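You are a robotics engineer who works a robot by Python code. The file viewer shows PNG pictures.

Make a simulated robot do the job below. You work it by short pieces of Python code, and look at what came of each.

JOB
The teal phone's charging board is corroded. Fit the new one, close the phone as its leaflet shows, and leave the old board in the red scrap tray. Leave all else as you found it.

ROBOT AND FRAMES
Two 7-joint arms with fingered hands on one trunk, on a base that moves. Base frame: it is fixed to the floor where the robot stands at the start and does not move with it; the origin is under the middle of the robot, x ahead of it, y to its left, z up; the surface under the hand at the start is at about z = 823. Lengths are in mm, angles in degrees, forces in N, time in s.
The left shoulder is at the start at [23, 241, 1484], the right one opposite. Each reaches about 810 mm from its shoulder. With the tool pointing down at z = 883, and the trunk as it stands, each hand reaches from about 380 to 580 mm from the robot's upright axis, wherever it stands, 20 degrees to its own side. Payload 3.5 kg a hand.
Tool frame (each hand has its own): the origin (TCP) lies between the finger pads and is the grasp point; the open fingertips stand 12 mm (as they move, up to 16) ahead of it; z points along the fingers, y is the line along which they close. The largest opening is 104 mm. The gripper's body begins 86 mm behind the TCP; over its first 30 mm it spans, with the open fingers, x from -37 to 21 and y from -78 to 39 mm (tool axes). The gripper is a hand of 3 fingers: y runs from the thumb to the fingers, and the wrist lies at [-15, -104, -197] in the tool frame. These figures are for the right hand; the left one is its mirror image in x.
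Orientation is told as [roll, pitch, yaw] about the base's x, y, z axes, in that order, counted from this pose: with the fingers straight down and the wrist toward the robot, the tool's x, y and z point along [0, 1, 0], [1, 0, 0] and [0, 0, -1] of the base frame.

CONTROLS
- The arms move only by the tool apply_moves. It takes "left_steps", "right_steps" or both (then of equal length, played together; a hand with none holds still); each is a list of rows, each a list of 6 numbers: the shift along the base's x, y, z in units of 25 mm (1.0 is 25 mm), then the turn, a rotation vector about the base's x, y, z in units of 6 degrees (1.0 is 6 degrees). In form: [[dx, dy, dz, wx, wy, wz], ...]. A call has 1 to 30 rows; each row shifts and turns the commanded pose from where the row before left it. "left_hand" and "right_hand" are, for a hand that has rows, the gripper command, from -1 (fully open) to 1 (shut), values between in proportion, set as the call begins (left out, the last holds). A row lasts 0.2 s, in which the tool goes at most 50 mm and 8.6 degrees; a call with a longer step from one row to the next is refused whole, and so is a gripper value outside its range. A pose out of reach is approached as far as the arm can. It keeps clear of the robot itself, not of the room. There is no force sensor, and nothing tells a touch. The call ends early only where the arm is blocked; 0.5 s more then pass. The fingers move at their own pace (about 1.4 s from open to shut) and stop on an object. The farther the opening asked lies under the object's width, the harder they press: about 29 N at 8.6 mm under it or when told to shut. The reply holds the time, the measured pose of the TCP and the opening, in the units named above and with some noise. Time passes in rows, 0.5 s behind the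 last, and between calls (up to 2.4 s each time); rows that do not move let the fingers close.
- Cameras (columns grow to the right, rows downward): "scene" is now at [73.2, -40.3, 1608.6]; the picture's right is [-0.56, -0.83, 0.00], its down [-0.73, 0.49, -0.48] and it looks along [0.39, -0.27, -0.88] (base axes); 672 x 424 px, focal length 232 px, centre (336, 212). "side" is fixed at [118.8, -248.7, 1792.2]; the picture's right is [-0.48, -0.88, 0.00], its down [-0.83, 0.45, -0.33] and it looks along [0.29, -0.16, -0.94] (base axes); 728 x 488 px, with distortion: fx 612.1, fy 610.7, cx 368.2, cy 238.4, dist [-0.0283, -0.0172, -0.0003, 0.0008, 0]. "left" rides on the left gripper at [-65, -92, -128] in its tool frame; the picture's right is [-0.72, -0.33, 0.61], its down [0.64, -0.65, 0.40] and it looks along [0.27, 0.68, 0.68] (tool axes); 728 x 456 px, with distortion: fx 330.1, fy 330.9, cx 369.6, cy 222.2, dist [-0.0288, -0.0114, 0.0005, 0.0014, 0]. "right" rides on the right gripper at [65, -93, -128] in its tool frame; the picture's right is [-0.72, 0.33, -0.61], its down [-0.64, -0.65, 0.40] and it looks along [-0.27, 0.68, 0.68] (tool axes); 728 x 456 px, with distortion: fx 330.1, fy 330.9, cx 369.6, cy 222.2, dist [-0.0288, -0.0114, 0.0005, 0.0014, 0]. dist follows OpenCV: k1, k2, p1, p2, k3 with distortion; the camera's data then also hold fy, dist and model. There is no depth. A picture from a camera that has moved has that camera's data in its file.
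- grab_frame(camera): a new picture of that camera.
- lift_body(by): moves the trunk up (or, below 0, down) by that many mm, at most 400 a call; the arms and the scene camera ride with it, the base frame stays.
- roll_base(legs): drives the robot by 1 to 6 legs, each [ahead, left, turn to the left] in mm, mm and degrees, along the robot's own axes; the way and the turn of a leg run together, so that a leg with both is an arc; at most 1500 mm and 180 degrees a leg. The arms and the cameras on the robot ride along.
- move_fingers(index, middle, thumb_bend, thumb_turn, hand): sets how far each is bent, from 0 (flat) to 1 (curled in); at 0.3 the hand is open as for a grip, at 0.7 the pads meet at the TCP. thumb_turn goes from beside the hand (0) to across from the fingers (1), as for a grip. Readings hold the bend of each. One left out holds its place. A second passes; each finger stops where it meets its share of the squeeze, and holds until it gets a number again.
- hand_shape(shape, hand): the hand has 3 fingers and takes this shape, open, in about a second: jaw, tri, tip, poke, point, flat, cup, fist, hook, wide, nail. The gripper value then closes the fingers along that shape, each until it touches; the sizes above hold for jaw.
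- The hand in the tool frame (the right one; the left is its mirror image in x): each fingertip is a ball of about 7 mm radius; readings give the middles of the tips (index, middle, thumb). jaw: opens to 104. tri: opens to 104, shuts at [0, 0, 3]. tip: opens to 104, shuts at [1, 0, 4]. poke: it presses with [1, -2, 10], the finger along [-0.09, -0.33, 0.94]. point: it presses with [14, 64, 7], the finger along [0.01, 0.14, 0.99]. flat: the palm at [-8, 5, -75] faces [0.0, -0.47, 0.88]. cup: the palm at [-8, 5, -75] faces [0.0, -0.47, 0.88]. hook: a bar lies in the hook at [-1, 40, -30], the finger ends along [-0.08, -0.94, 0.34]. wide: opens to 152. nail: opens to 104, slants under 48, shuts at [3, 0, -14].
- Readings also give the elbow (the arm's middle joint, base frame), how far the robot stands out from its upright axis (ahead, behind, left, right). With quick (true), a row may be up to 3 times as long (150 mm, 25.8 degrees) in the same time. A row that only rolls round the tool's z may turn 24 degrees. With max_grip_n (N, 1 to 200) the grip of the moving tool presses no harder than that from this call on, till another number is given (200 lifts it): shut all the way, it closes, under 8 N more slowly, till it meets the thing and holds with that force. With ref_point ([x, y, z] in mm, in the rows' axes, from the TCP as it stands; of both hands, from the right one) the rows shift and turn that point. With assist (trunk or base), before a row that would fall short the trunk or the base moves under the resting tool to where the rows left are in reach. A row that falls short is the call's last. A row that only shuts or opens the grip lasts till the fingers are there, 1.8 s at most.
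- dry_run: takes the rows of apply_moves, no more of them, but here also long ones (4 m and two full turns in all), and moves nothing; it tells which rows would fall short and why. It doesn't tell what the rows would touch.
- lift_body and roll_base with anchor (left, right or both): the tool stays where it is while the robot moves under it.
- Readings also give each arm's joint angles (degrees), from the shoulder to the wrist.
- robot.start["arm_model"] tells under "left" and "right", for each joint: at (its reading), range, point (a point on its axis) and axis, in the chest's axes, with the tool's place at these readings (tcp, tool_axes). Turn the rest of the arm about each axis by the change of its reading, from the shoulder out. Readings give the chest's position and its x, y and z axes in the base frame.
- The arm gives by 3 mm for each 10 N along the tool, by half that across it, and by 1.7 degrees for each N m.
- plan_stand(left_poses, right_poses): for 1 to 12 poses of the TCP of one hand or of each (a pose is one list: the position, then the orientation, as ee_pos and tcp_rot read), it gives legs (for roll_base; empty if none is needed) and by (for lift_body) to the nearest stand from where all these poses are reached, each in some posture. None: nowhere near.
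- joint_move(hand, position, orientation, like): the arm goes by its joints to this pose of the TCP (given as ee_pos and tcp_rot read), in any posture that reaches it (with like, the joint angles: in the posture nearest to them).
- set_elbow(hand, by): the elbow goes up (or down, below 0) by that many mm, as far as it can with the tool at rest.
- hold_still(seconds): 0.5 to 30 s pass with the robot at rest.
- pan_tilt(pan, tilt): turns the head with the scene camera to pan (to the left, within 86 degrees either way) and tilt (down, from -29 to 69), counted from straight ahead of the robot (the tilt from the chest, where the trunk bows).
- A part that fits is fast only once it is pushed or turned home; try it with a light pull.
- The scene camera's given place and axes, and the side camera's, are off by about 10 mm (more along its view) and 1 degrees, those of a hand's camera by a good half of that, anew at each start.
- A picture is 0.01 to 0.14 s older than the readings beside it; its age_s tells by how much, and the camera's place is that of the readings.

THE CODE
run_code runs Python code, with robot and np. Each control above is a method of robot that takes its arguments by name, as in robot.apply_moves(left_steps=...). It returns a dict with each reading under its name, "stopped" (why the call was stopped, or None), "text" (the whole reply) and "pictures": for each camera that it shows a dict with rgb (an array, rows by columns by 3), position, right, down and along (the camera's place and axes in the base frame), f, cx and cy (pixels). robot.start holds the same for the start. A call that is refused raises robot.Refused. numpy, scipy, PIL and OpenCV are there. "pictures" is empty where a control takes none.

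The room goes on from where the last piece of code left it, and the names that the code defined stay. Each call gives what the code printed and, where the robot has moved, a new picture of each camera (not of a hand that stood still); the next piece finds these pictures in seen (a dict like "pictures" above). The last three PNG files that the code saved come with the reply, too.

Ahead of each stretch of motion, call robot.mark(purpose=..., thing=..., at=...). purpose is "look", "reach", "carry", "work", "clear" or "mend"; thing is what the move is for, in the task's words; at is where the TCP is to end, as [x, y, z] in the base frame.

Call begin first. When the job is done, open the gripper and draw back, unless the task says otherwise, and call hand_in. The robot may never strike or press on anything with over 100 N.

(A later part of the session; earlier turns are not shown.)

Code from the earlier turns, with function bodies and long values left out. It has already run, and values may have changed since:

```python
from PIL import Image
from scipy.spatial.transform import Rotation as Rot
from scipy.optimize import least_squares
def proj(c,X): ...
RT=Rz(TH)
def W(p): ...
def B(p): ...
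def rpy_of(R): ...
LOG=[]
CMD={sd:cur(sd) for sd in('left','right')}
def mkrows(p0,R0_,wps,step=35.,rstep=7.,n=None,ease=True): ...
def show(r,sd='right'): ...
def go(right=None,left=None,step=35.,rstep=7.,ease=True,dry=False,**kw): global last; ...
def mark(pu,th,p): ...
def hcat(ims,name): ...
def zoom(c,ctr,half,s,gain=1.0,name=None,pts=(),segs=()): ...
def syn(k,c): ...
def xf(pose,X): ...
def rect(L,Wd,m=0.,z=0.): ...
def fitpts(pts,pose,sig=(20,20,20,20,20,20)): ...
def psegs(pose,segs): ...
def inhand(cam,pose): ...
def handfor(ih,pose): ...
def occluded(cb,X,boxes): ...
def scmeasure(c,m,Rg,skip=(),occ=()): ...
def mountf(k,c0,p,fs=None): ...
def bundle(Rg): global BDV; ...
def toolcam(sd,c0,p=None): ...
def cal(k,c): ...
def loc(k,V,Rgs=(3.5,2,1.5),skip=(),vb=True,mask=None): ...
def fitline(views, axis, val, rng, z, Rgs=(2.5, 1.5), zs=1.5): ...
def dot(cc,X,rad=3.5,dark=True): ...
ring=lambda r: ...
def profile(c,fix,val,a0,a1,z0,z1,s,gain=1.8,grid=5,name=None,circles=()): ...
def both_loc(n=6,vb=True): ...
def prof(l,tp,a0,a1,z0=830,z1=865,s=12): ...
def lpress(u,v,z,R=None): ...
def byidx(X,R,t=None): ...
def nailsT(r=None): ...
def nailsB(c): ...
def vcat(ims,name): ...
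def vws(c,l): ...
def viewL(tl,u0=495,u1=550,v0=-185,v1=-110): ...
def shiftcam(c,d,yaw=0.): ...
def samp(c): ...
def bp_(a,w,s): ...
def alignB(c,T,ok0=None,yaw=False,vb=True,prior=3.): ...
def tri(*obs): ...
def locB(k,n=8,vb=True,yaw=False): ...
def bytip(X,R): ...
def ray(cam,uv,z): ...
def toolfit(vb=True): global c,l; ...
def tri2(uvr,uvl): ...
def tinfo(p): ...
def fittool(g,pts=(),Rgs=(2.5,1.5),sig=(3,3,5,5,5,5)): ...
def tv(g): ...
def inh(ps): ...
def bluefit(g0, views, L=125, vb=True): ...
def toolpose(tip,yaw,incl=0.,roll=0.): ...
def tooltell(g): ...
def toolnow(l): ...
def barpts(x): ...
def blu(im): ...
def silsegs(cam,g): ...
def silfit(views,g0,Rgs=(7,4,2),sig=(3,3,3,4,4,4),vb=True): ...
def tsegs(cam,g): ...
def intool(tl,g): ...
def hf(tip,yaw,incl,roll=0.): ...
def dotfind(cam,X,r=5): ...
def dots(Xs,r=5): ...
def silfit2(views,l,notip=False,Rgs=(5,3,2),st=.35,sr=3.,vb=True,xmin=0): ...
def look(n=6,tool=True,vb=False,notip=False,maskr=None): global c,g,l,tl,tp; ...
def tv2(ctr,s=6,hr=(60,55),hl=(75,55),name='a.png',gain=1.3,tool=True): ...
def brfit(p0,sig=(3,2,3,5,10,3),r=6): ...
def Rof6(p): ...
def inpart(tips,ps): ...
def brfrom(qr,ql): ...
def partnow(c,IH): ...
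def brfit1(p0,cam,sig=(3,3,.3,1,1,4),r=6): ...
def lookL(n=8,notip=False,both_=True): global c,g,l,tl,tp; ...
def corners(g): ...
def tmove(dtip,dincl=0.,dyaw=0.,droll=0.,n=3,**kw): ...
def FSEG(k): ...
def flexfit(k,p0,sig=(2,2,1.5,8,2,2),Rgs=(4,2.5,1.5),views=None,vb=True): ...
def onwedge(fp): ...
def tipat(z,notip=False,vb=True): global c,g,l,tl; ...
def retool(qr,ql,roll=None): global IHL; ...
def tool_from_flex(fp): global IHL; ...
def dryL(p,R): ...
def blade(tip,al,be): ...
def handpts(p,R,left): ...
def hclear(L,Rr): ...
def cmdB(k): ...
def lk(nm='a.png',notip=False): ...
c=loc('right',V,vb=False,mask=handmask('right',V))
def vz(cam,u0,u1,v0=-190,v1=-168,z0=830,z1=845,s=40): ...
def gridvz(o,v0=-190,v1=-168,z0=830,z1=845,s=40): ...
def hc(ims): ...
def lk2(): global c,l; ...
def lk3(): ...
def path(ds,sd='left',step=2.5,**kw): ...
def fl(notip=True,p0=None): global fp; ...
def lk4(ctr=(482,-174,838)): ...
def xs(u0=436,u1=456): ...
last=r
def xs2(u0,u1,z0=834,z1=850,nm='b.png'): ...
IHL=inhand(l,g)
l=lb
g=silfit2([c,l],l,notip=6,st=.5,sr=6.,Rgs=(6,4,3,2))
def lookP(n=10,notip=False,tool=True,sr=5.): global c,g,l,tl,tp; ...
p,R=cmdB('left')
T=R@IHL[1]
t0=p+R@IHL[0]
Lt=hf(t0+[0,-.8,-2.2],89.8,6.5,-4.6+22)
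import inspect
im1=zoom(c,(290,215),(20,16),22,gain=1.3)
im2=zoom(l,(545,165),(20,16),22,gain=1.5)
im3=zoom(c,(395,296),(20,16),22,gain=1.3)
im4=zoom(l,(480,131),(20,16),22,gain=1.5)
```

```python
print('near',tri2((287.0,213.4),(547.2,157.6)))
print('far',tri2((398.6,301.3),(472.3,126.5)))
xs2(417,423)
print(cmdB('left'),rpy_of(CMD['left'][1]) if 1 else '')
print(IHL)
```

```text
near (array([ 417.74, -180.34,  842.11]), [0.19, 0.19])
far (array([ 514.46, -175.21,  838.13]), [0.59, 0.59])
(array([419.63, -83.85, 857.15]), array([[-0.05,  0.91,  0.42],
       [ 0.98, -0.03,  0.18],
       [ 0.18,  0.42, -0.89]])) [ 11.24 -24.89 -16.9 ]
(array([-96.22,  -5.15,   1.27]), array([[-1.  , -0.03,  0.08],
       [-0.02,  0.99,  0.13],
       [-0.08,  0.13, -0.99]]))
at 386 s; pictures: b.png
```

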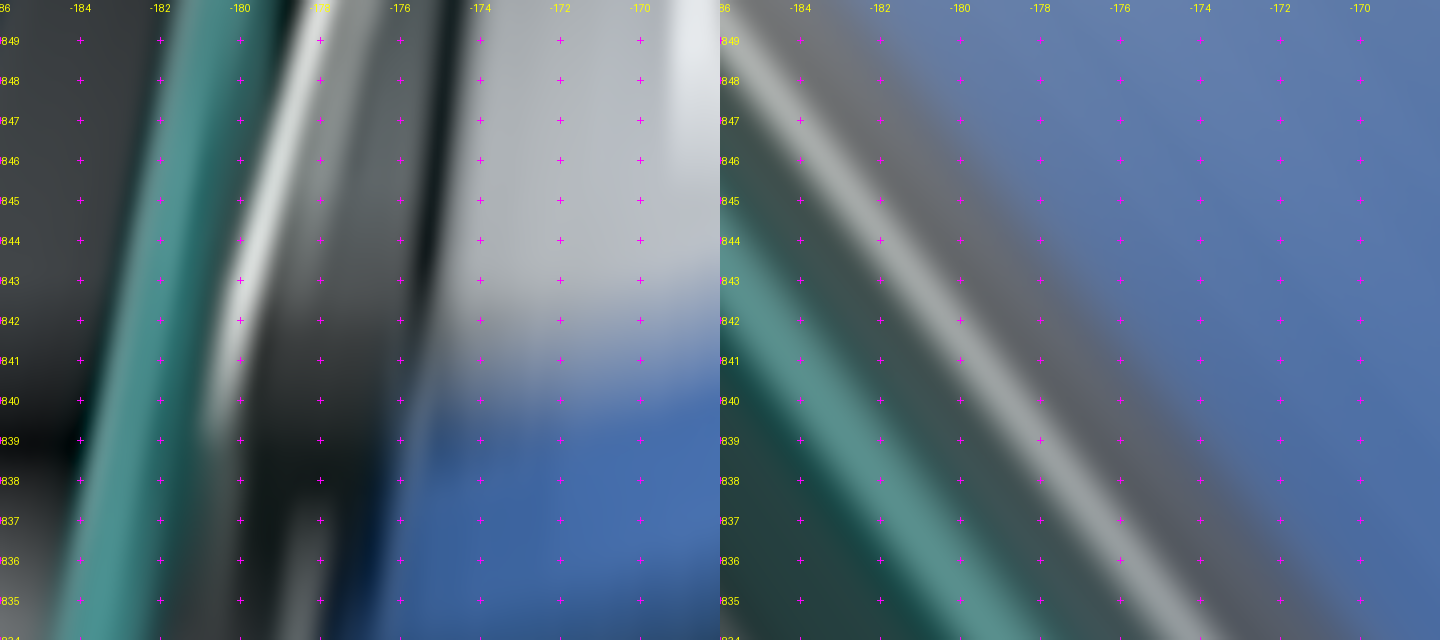

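```python
print(B(l['position']),B(c['position']))
mark('mend','white flex cable',cmdB('left')[0]+[0,0,3])
tmove((0.3,0.3,3.0),dincl=0,n=4)
lookP(10,notip=True)
im1=zoom(c,(290,215),(24,18),18,gain=1.3)
im2=zoom(l,(545,165),(24,18),18,gain=1.5)
hcat([im1,im2],'a.png')
im2=zoom(l,(440,-176,837),(90,60),6,gain=1.2,name='b.png')
```

```text
[ 294.73 -167.53  918.81] [ 403.07 -303.04 1001.36]
left t 386.6 bench [421.47 -83.5  859.3 ] [ 11.3  -24.8   -2.28] w 0.9 tips [[-8.3, 4.3, 3.1], [11.1, 6.3, 4.2], [-1.0, -11.6, 3.6]] bend [0.7, 0.7, 0.66, 1.0] stop None []
R [ 465.73 -199.03  868.99] idx [ 463.09 -183.2   882.88] th [ 463.86 -215.11  884.61] | L [420.57 -83.85 860.12] -cmd [ 0.64 -0.3  -0.03] model [ 420.61 -178.06  839.81]
sil n [88, 58] med 0.28 x [ 0.47 -0.39  0.41  2.32  1.79 -0.01] tool tip [ 421.19 -178.09  837.3 ] yaw 90.2 incl 8.2 roll 19.7
origin (266, 197) s 18; origin (521, 147) s 18; origin (440, 102) s 6;
at 387 s; pictures: scene, side, a.png, b.png
```

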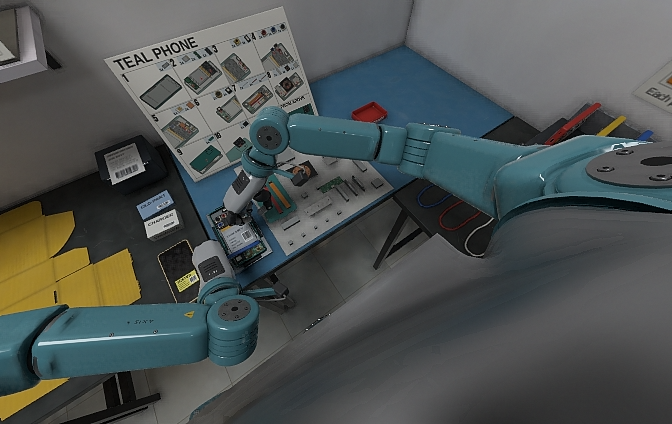

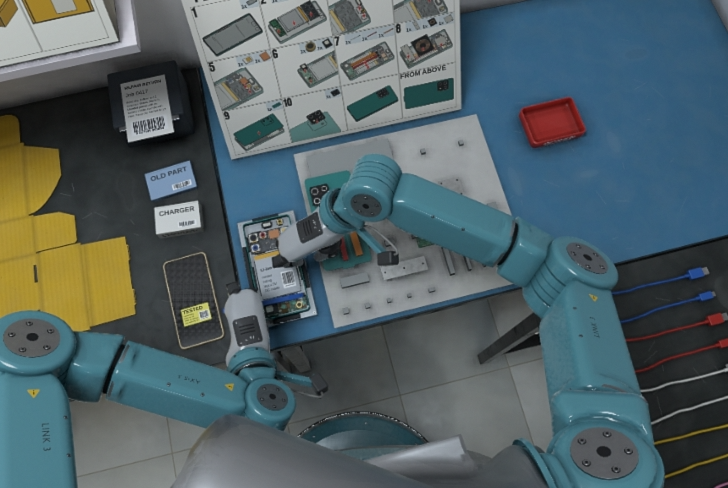

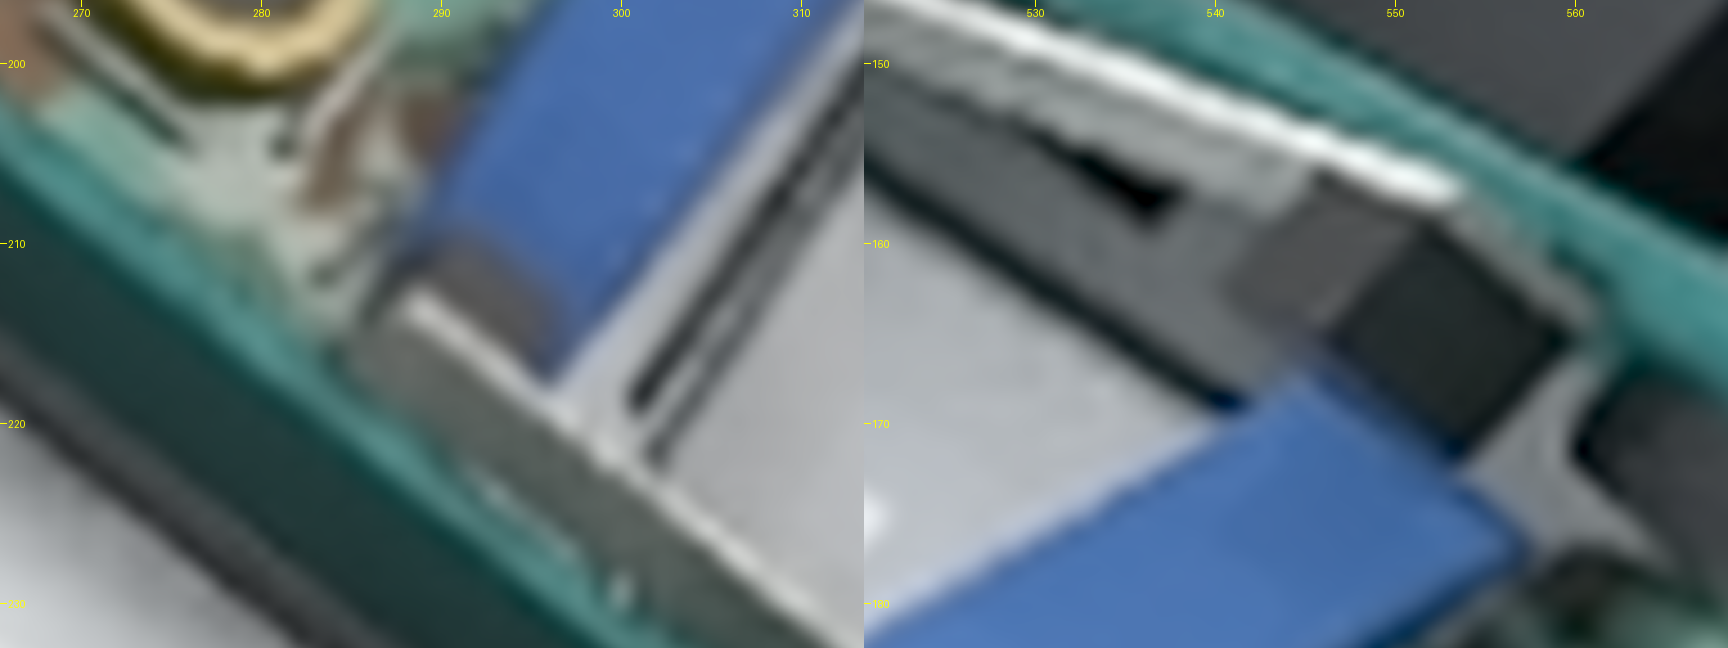

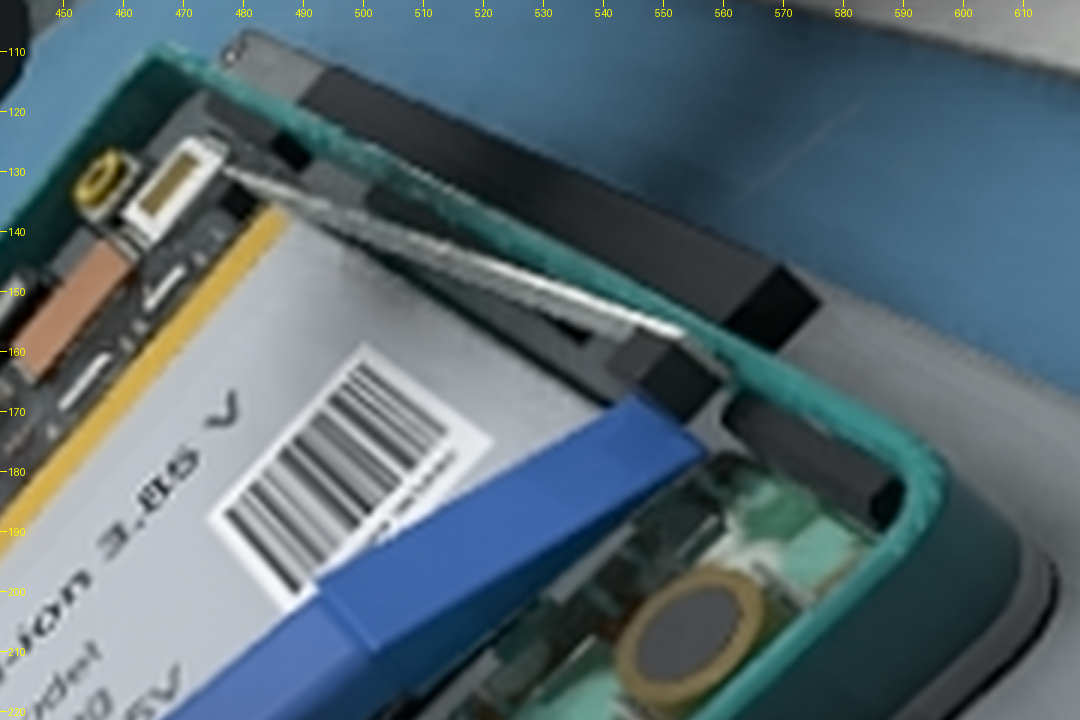

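```python
print('near top',tri2((288.3,213.2),(553.2,157.0)))
print('plug top-left near',tri2((290.3,209.3),(546.3,165.3)))
print('plug top-left far',tri2((296.6,213.7),(540.3,162.3)))
def onU(cam,uv,u):
    o=B(cam['position']); X=np.array(ray(cam,uv,838)); d=X-o; return o+d*(u-o[0])/d[0]
for nm,uv in dict(tl=(546.3,165.3),bl=(553.5,172),br=(559.7,165.5),tr=(551.8,158.8),st=(553.2,157.0)).items(): print(nm,onU(l,uv,417.8))
print(corners(g) if 1 else '')
zoom(l,(549,166),(20,16),26,gain=1.5,name='a.png',segs=tsegs(g))
```

```text
near top (array([ 418.32, -181.23,  843.94]), [0.15, 0.15])
plug top-left near (array([ 418.02, -177.56,  843.59]), [0.05, 0.05])
plug top-left far (array([ 422.46, -177.3 ,  843.74]), [0.01, 0.01])
tl [ 417.8  -177.51  843.78]
bl [ 417.8  -177.39  839.39]
br [ 417.8  -180.57  839.46]
tr [ 417.8  -180.49  844.03]
st [ 417.8  -181.28  844.14]
[[ 424.52 -178.25  838.5 ]
 [ 417.85 -177.93  836.1 ]]
Traceback (most recent call last):
  File "code326", line 8, in <module>
    zoom(l,(549,166),(20,16),26,gain=1.5,name='a.png',segs=tsegs(g))
                                                           ~~~~~^^^
TypeError: tsegs() missing 1 required positional argument: 'g'
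at 387 s; pictures: none, as the robot has not moved
```

```python
def tpath(steps,**kw):
    global last
    p,R=cmdB('left'); rows=[]; cur=CMD['left']
    for dtip,di,dy,dr,n in steps:
        tip=p+R@IHL[0]; T=R@IHL[1]; ax=T[:,0]; a=np.cross([0,0,1.],ax); a/=np.linalg.norm(a)
        dR=Rot.from_rotvec([0,0,np.radians(dy)])*Rot.from_rotvec(np.radians(di)*a)*Rot.from_rotvec(np.radians(dr)*ax); R=dR.as_matrix()@R
        p=tip+np.array(dtip)-R@IHL[0]; nx=(W(p),RT@R)
        rows+=list(mkrows(*cur,[nx],n=n,ease=False)); cur=nx
    r=robot.apply_moves(left_steps=rows,**kw); last=r; LOG.append(r); CMD['left']=cur; show(r,'left'); return r
IHL_old=IHL
IHL=inhand(l,g) if 0 else IHL
```

```text
at 387 s; pictures: none, as the robot has not moved
```

```python
IHL=inhand(l,g); syn('left',l)
mark('mend','white flex cable',cmdB('left')[0]+[0,-2,0])
tpath([((-0.6,0,0.9),0,0,-19,3),((0,-2.0,0.2),0,0,0,3),((0,-0.1,2.8),-4,0,0,4)])
lookP(10,notip=True)
im1=zoom(c,(292,215),(24,18),18,gain=1.3)
im2=zoom(l,g[:3],(24,18),18,gain=1.5)
hcat([im1,im2],'a.png')
im2=zoom(l,(440,-176,837),(90,60),6,gain=1.2,name='b.png')
```

```text
left t 389.0 bench [423.52 -83.06 857.9 ] [ 7.   -5.8   0.92] w 0.9 tips [[-8.3, 4.3, 3.1], [11.1, 6.3, 4.2], [-1.0, -11.6, 3.6]] bend [0.7, 0.7, 0.66, 1.0] stop None []
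R [ 465.54 -199.54  869.57] idx [ 462.9  -183.72  883.46] th [ 463.68 -215.62  885.19] | L [423.18 -83.58 857.95] -cmd [0.22 0.97 0.96] model [ 420.81 -179.2   842.07]
sil n [83, 62] med 0.38 x [ 0.17  0.3  -0.31 -1.25 -0.59 -0.13] tool tip [ 420.82 -179.46  842.73] yaw 90.1 incl 3.7 roll -0.7
origin (268, 197) s 18; origin (530, 152) s 18; origin (435, 100) s 6;
at 389 s; pictures: scene, left, side, a.png, b.png
```

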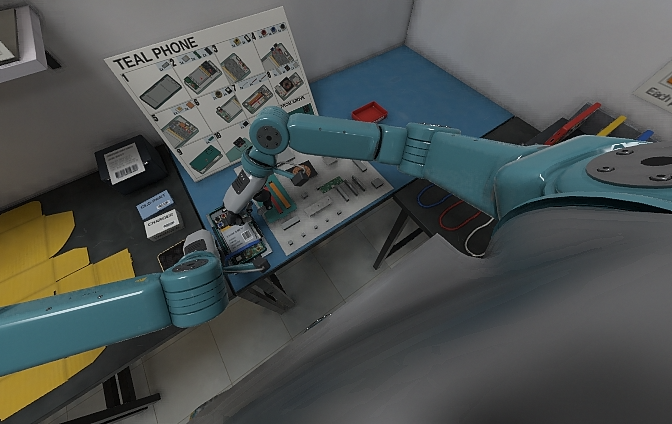

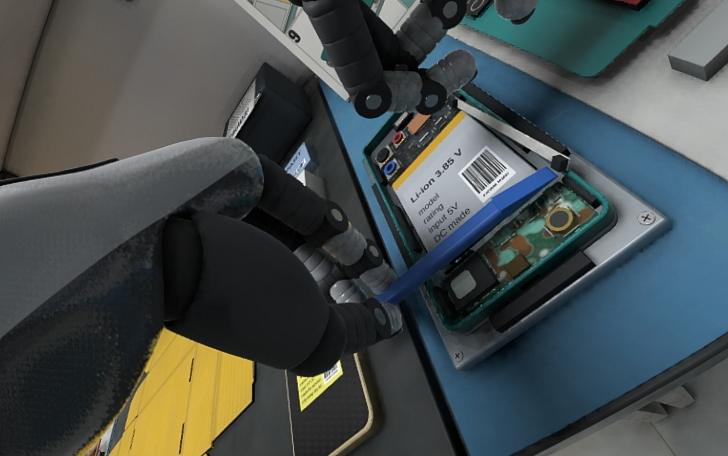

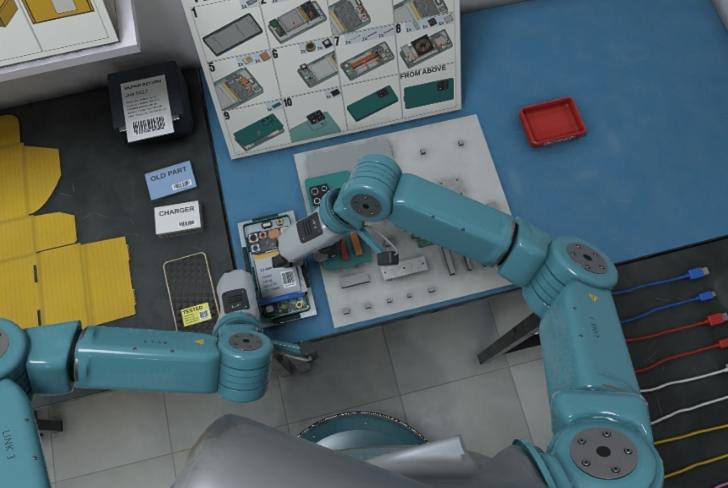

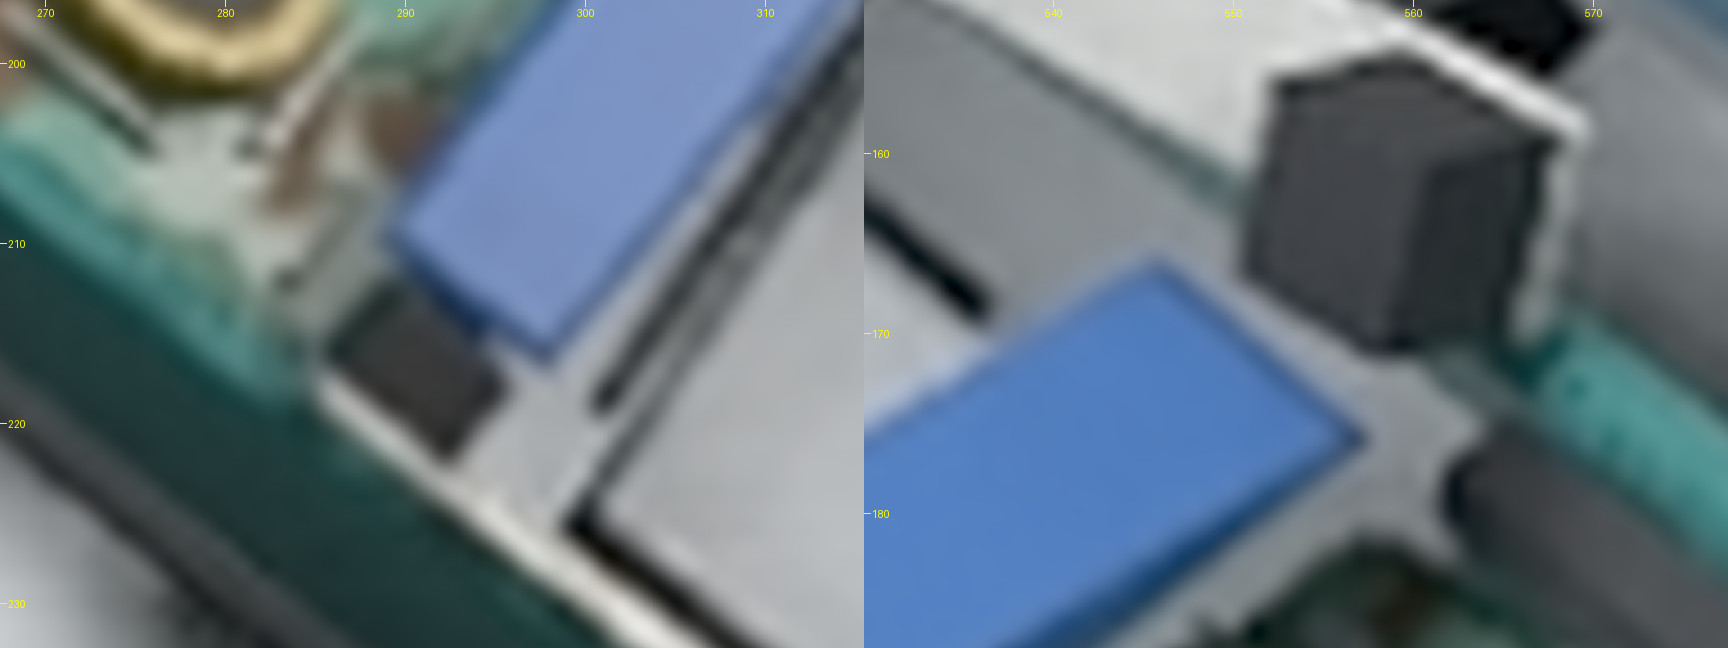

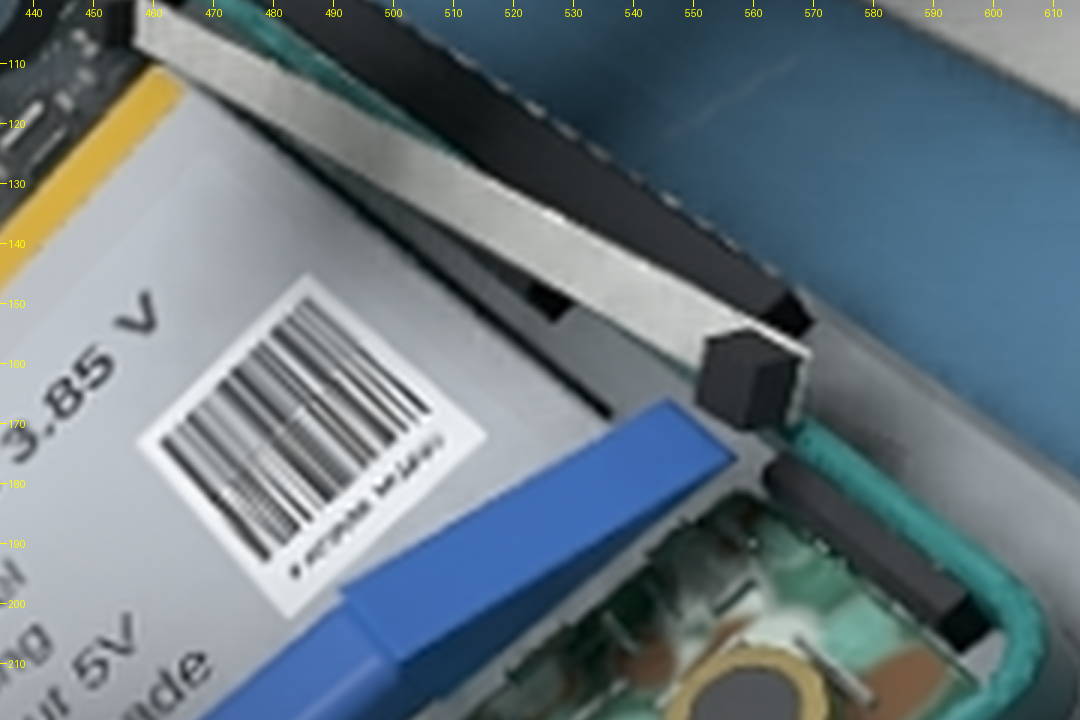

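```python
im1=zoom(c,(345,258),(80,60),7,gain=1.3,name='a.png')
im2=zoom(l,(505,130),(80,60),7,gain=1.3,name='b.png')
im3=zoom(c,(395,296),(20,16),22,gain=1.5)
im4=zoom(l,(460,103),(20,16),22,gain=1.5)
hcat([im3,im4],'c.png')
```

```text
origin (265, 198) s 7; origin (425, 70) s 7; origin (375, 280) s 22; origin (440, 87) s 22;
at 389 s; pictures: a.png, b.png, c.png
```

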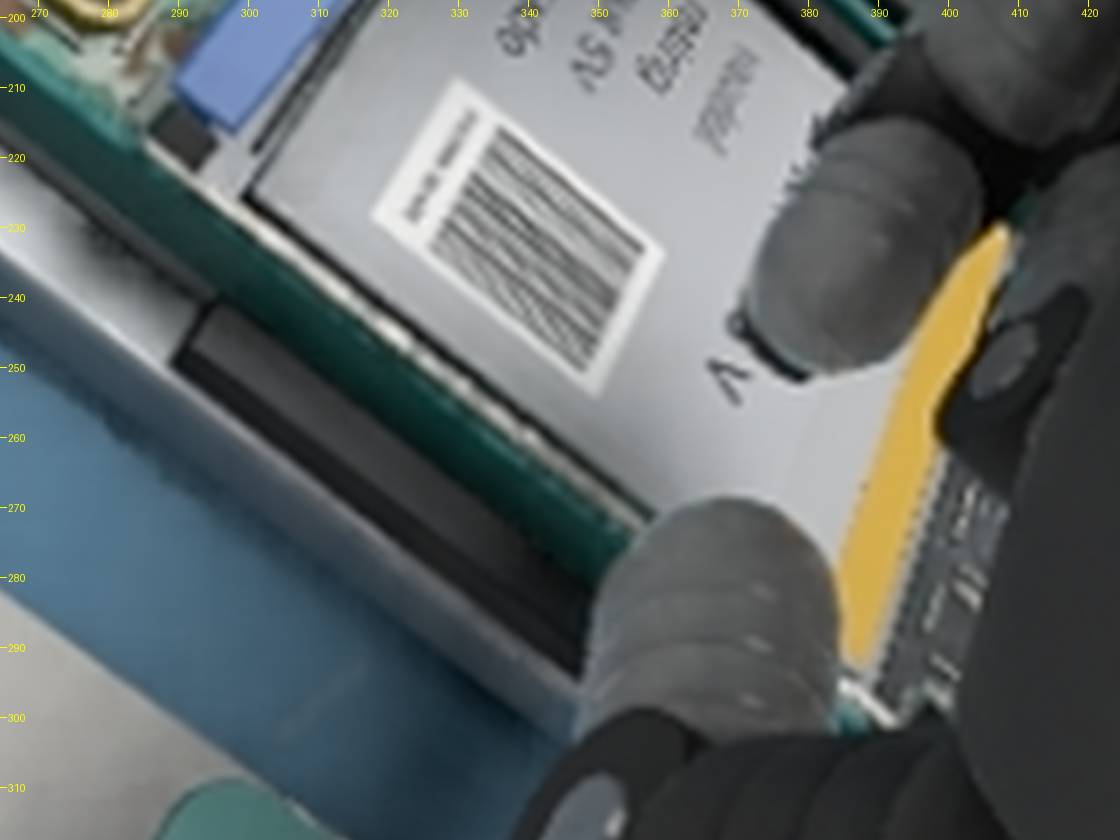

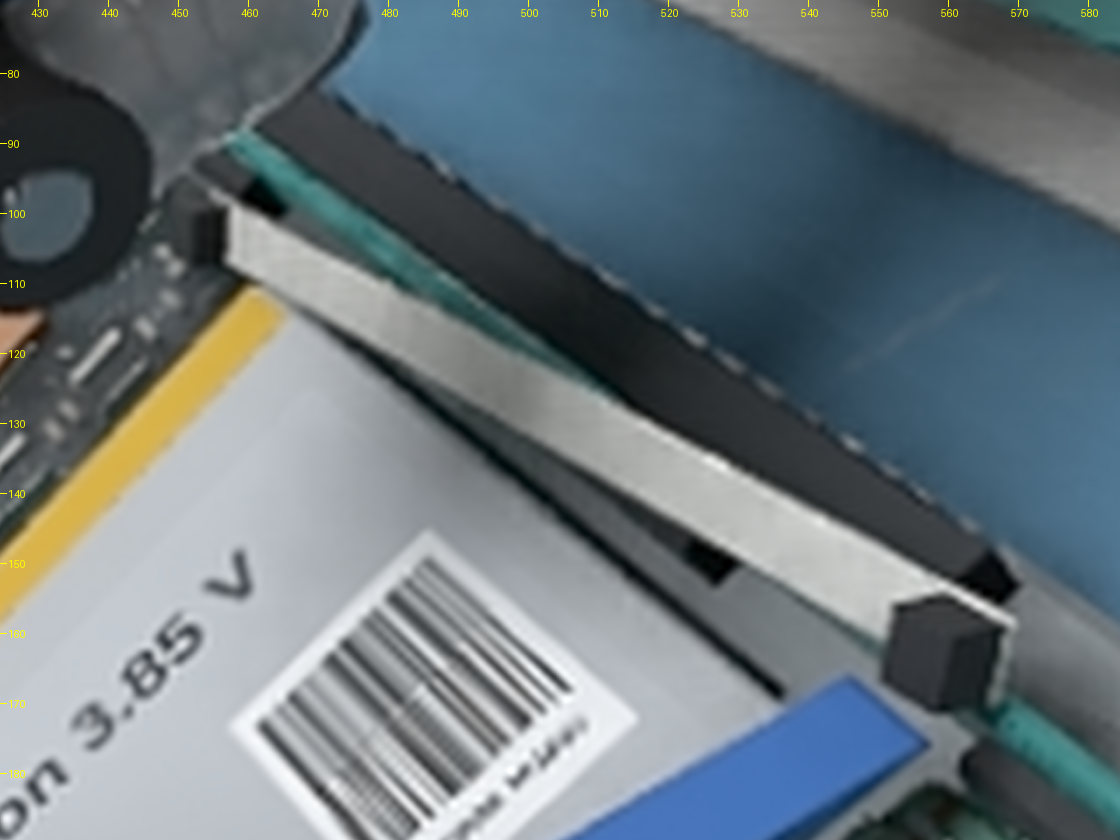

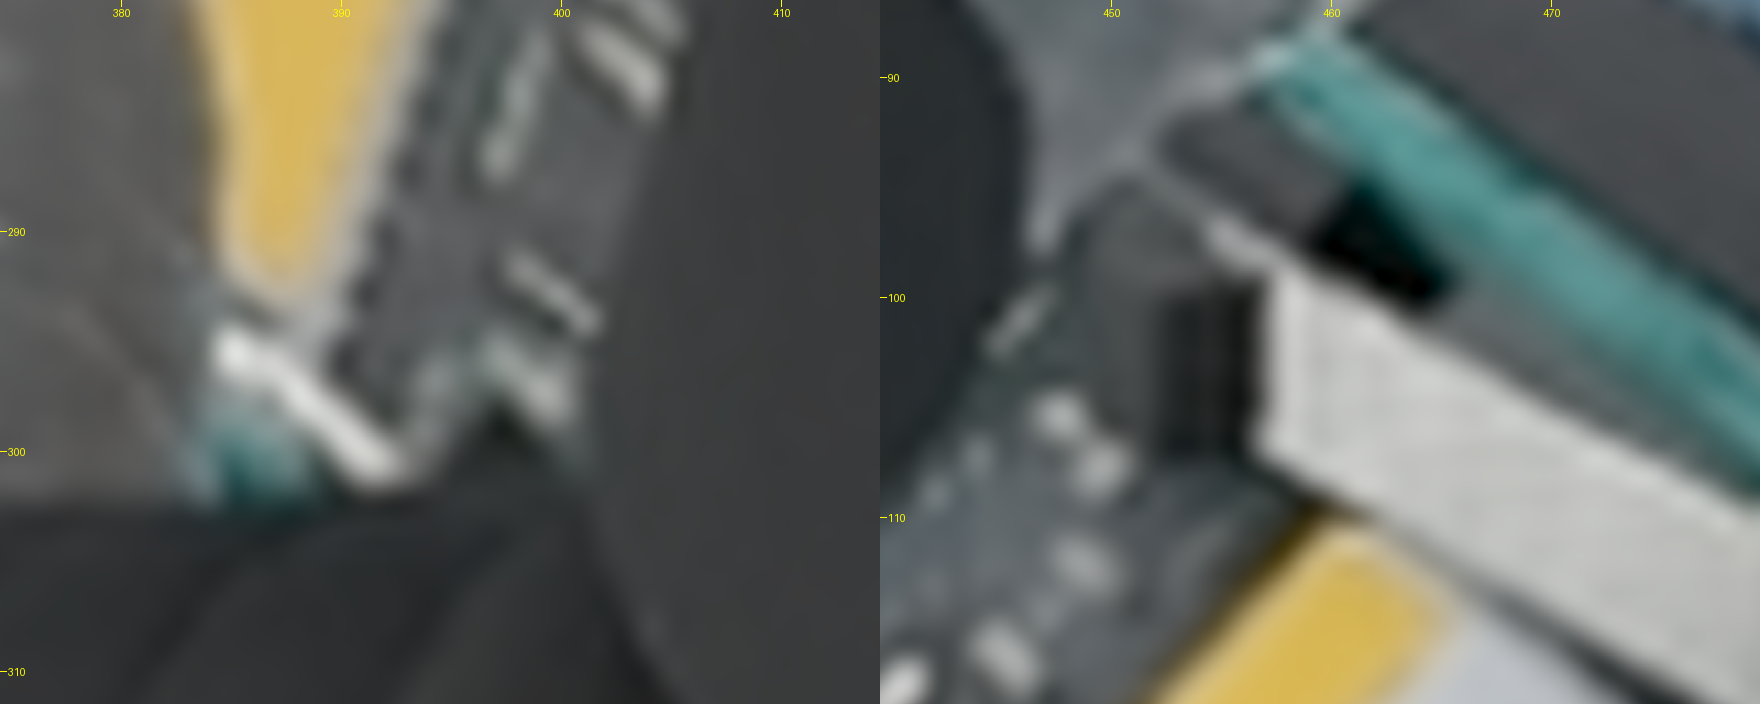

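```python
def ptfit(obs,p0,sig=(9,9,9,60,60,60)):
    p0=np.array(p0,float)
    def f(x): return np.r_[np.concatenate([(proj(cam,W(xf(x,[X])))[0]-uv)/.5 for cam,X,uv in obs]),(x-p0)/sig]
    s=least_squares(f,p0,loss='soft_l1'); print('res',(s.fun[:-6]*.5).round(1)); return s.x
def box(x0,x1,y0,y1,z0,z1):
    P=[(x,y,z) for x in(x0,x1) for y in(y0,y1) for z in(z0,z1)]
    return [(P[i],P[j]) for i in range(8) for j in range(i) if sum(a!=b for a,b in zip(P[i],P[j]))==1]
WS=box(-50,50,-2.6,2.6,-.8,0)+box(-50,-45,-2.3,2.3,-4,-.8)+box(45,50,-2.3,2.3,-4,-.8)
obs=[(l,(-50,2.6,-.4),(569.3,158.5)),(l,(-50,-2.6,-.4),(566,171)),(l,(-50,2.3,-4),(560.6,161)),(l,(-50,-2.3,-4),(558.8,171.2)),(l,(-45,2.3,-4),(552,155.5)),(l,(-45,-2.3,-4),(550.5,166.2)),
(l,(45,2.3,-.8),(457,99)),(l,(45,-2.3,-.8),(456.3,107.3)),(l,(45,2.3,-4),(452.3,100)),(l,(45,-2.3,-4),(452,107.5)),
(c,(-50,2.6,-.4),(285,217.8)),(c,(-50,2.3,-4),(288.8,212.3)),(c,(-45,2.3,-4),(295.7,217.8)),(c,(-45,2.3,-.8),(292.3,222.3)),(c,(45,2.3,-4),(397,297.5))]
FWp=ptfit(obs,(467,-180,839,130,0,0))
print(FWp); R_=Rof6(FWp); print(R_)
for x in(-50,-30,-10,0,10,30,45,50): print(x,xf(FWp,[(x,2.6,0),(x,-2.6,0),(x,-2.6,-.8),(x,2.6,-.8)]).round(1).tolist())
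print(xf(FWp,[(-50,2.3,-4),(-50,-2.3,-4),(50,2.3,-4),(50,-2.3,-4)]))
sg=[xf(FWp,[a,b]) for a,b in WS]
zoom(l,(505,130),(80,60),8,gain=1.3,name='a.png',segs=sg);zoom(c,(345,258),(80,60),8,gain=1.3,name='b.png',segs=sg)
```

```text
res [ 0.3 -0.1  0.3 -0.3  0.7 -0.3 -0.3  0.5  0.4  0.2 -0.6  0.2  0.   0.4  0.3 -0.4 -0.1  0.1 -0.2  0.2  0.1 -0.4  0.4  0.2  0.3  0.   0.1 -0.3  2.5  1.5]
[ 467.52 -180.17  839.06  134.54    7.65   -2.95]
[[ 0.99  0.11  0.  ]
 [ 0.08 -0.7  -0.71]
 [-0.08  0.71 -0.7 ]]
-50 [[418.1, -186.0, 844.8], [417.5, -182.4, 841.1], [417.5, -181.8, 841.7], [418.1, -185.5, 845.3]]
-30 [[438.0, -184.4, 843.2], [437.4, -180.8, 839.5], [437.4, -180.2, 840.1], [438.0, -183.8, 843.8]]
-10 [[457.9, -182.8, 841.7], [457.3, -179.2, 838.0], [457.3, -178.6, 838.6], [457.9, -182.2, 842.2]]
0 [[467.8, -182.0, 840.9], [467.2, -178.4, 837.2], [467.2, -177.8, 837.8], [467.8, -181.4, 841.5]]
10 [[477.8, -181.2, 840.1], [477.2, -177.5, 836.4], [477.2, -177.0, 837.0], [477.7, -180.6, 840.7]]
30 [[497.6, -179.6, 838.6], [497.0, -175.9, 834.9], [497.0, -175.4, 835.5], [497.6, -179.0, 839.1]]
45 [[512.5, -178.3, 837.4], [511.9, -174.7, 833.7], [511.9, -174.1, 834.3], [512.5, -177.8, 838.0]]
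50 [[517.5, -177.9, 837.0], [516.9, -174.3, 833.4], [516.9, -173.7, 833.9], [517.5, -177.4, 837.6]]
[[ 418.08 -182.99  847.37]
 [ 417.57 -179.77  844.12]
 [ 517.45 -174.88  839.63]
 [ 516.94 -171.67  836.38]]
origin (425, 70) s 8; origin (265, 198) s 8;
at 389 s; pictures: a.png, b.png
```

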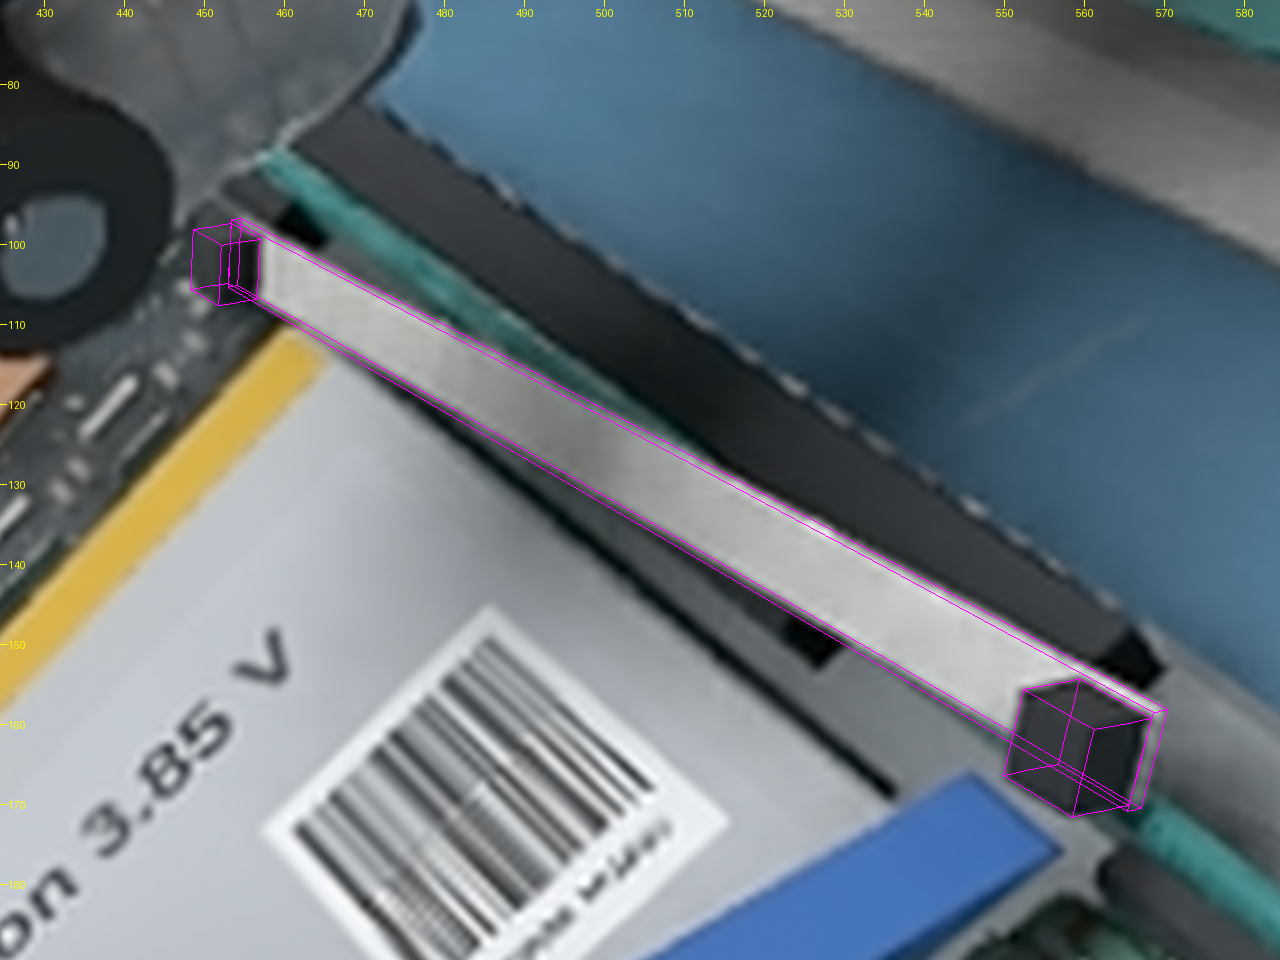

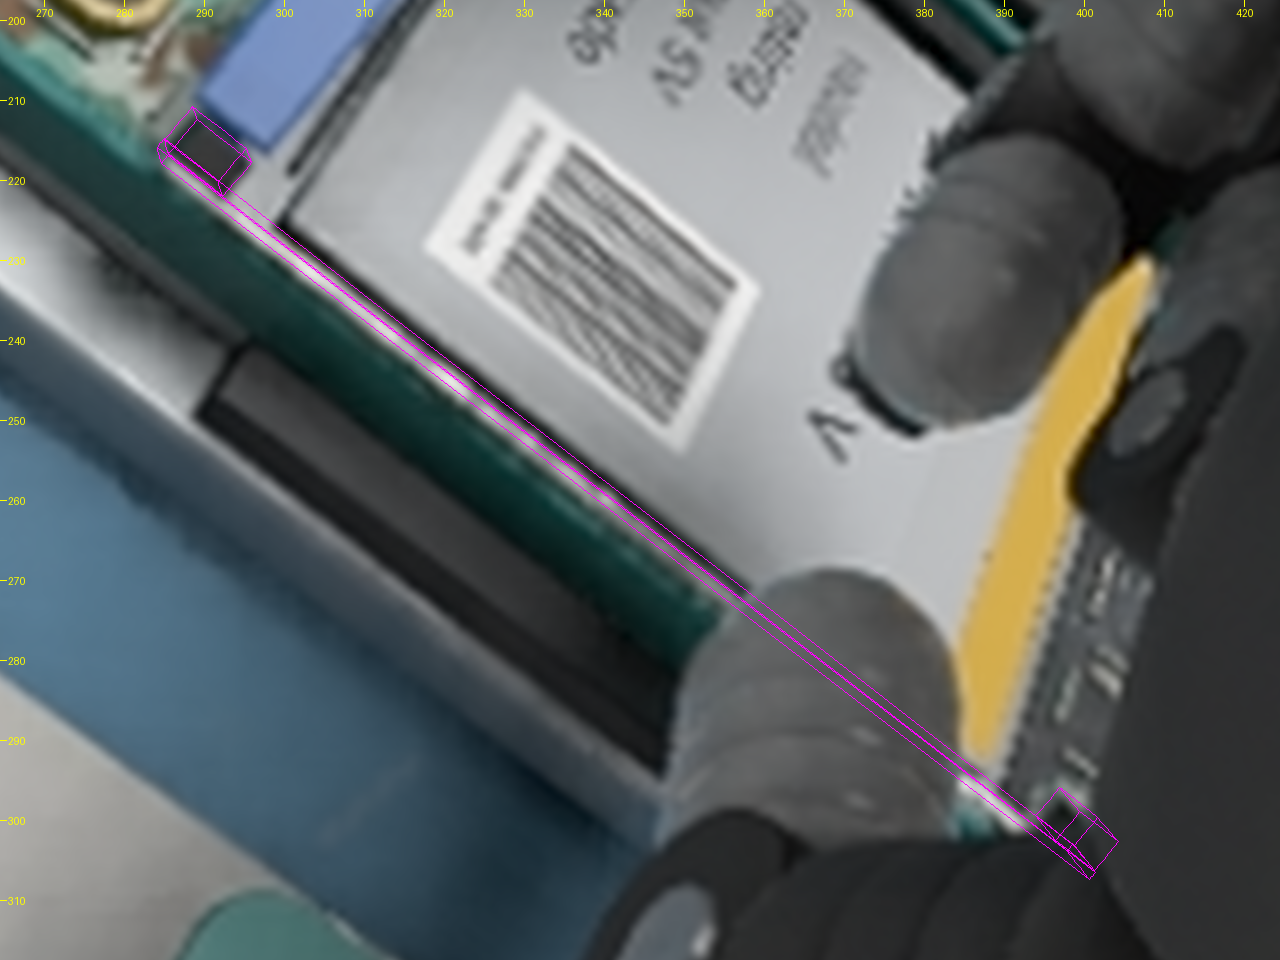

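```python
prev=None
for r in LOG:
    if r.get('right_shape')=='nail':
        w=r['right_width']; t=np.array(r['right_fingertips'])
        if prev is None or abs(w-prev)>1.2:
            print(r['time_s'],w,t[0],t[2],'d %.1f'%np.linalg.norm(t[0]-t[2]),B(r['right_ee_pos']).round(0)); prev=w
zoom(c,(380,275),(50,70),7,gain=1.8,name='a.png')
zoom(l,(440,70),(70,60),7,gain=1.8,name='b.png')
```

```text
31.0 20.1 [  1.6  18.  -14.5] [  3.1 -18.3 -15.4] d 36.3 [ 391. -328.  843.]
34.6 4.4 [  3.3   8.7 -13.8] [  3.3 -11.3 -14.6] d 20.0 [ 396. -364.  816.]
40.4 2.5 [  3.4   7.  -12.9] [  2.3 -10.7 -15.1] d 17.9 [ 392. -231.  847.]
53.3 4.1 [  3.5   7.3 -14.3] [  4.2 -11.6 -15.2] d 18.9 [ 397. -367.  823.]
55.9 6.9 [  2.9   9.9 -14.4] [  4.4 -13.  -15.1] d 23.0 [ 395. -364.  818.]
56.7 17.7 [  2.8  15.8 -14.1] [  3.2 -16.6 -15.2] d 32.4 [ 395. -364.  818.]
80.0 34.6 [  2.1  24.4 -14. ] [  1.7 -24.5 -14.8] d 48.9 [ 409. -131.  862.]
89.2 32.5 [  1.5  20.4 -16.1] [  2.  -25.1 -15.1] d 45.5 [ 402. -138.  830.]
90.7 34.0 [  2.1  23.5 -13.6] [  2.  -25.1 -15.1] d 48.6 [ 430. -133.  865.]
116.8 95.0 [-0.5 52.9  4.1] [  0.  -56.2   1.1] d 109.1 [ 468. -134.  856.]
118.9 54.4 [ 0.8 32.8 -8.8] [  0.  -34.4 -10. ] d 67.2 [ 468. -134.  856.]
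119.7 56.0 [ 0.3 34.9 -8.1] [ -0.1 -35.8  -9. ] d 70.7 [ 469. -134.  840.]
122.0 53.3 [ -0.4  33.2 -10.2] [  0.3 -33.  -11.7] d 66.2 [ 467. -135.  833.]
127.1 56.1 [ 0.  35.1 -6.5] [  0.1 -36.5  -8.9] d 71.6 [ 474. -134.  835.]
129.0 53.9 [ 0.8 31.8 -9.9] [ -0.1 -34.1 -11. ] d 65.9 [ 478. -133.  833.]
133.1 47.3 [  0.6  30.7 -14.2] [  0.8 -31.2 -12.8] d 61.9 [ 546. -356.  833.]
135.7 56.9 [ 0.1 35.3 -6.8] [ -0.1 -36.2  -8.2] d 71.5 [ 485. -171.  843.]
137.7 54.3 [ 0.4 33.  -9. ] [  0.2 -34.1 -10. ] d 67.1 [ 486. -167.  837.]
143.3 60.6 [ 0.5 35.8 -3.6] [ -0.9 -35.4  -5.8] d 71.2 [ 546. -366.  830.]
146.3 58.7 [ 1.2 28.1 -5.7] [  0.1 -29.4  -7. ] d 57.5 [ 516. -155.  844.]
146.8 55.4 [-0.2 33.5 -8.3] [ -0.3 -34.7  -7.8] d 68.2 [ 516. -155.  844.]
155.9 40.8 [  1.1  26.8 -13.9] [  1.  -28.1 -14.6] d 54.9 [ 432. -150.  837.]
172.1 20.2 [  3.   16.7 -14.1] [  1.7 -18.1 -14.5] d 34.8 [ 395. -364.  827.]
174.8 4.3 [  3.5   7.2 -13.9] [  3.2 -12.1 -16. ] d 19.4 [ 393. -361.  816.]
182.2 2.7 [  5.2   7.2 -13.1] [  2.6 -11.5 -15.1] d 19.0 [ 636. -160.  848.]
186.4 0.0 [  4.7   5.  -14.1] [  3.3  -8.1 -15.5] d 13.2 [ 522. -131.  869.]
189.8 42.2 [  0.6  28.8 -14.3] [  0.5 -29.  -14.9] d 57.8 [ 498. -155.  833.]
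193.5 30.1 [  2.   21.  -14.5] [  0.8 -25.2 -14.8] d 46.2 [ 511. -153.  828.]
194.4 27.8 [  1.9  20.1 -13.9] [  2.4 -23.  -15.2] d 43.1 [ 509. -154.  837.]
200.4 45.1 [  1.   29.7 -14.6] [  0.5 -29.4 -15.3] d 59.1 [ 547. -462.  825.]
201.3 41.9 [  0.7  28.4 -12.9] [  0.5 -29.4 -15.3] d 57.9 [ 536. -463.  824.]
207.3 11.2 [  3.5   7.9 -15.4] [  2.  -16.1 -16.5] d 24.1 [ 553. -461.  826.]
208.5 12.5 [  2.4  12.6 -14.4] [  2.3 -12.9 -15. ] d 25.5 [ 560. -463.  826.]
210.0 25.6 [  1.9  18.9 -13.1] [  3.4 -22.6 -14.2] d 41.5 [ 566. -465.  826.]
213.4 35.4 [  2.3  23.2 -14.1] [  0.8 -26.8 -15.5] d 50.0 [ 418. -176.  870.]
228.6 78.0 [ 0.5 47.   4.3] [  0.5 -48.2   3. ] d 95.2 [ 368. -142.  874.]
253.8 88.5 [ 1.2 45.7  6.1] [  0.5 -48.    3.4] d 93.7 [ 378. -148.  868.]
255.3 79.8 [ 0.9 48.1  3.6] [ -0.1 -47.6   3.6] d 95.7 [ 379. -146.  858.]
257.9 83.1 [ 0.7 46.8  4.1] [  0.4 -47.7   3.9] d 94.5 [ 409. -146.  856.]
258.8 79.4 [-0.4 47.3  4.1] [  0.4 -47.7   3.9] d 95.0 [ 419. -145.  856.]
260.1 35.2 [  1.7  23.5 -13.8] [  0.9 -26.  -15.1] d 49.5 [ 443. -141.  864.]
261.3 33.1 [  1.7  23.8 -13.6] [  2.  -25.1 -13.1] d 48.9 [ 450. -138.  839.]
263.5 17.5 [  1.9  15.6 -12.9] [  1.4 -19.2 -15. ] d 34.9 [ 450. -139.  832.]
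269.3 31.5 [  1.4  23.  -14.1] [  1.3 -24.1 -14.7] d 47.1 [ 427. -348.  825.]
342.3 24.6 [  1.7  19.5 -14.3] [  3.5 -21.  -16.1] d 40.6 [ 491. -267.  884.]
374.2 22.3 [  2.7  16.6 -13.2] [  1.5 -16.9 -15.2] d 33.6 [ 466. -200.  867.]
375.7 17.4 [  2.7  15.8 -13.9] [  1.8 -16.1 -15.6] d 32.0 [ 466. -200.  867.]
origin (330, 205) s 7; origin (370, 10) s 7;
at 389 s; pictures: a.png, b.png
```

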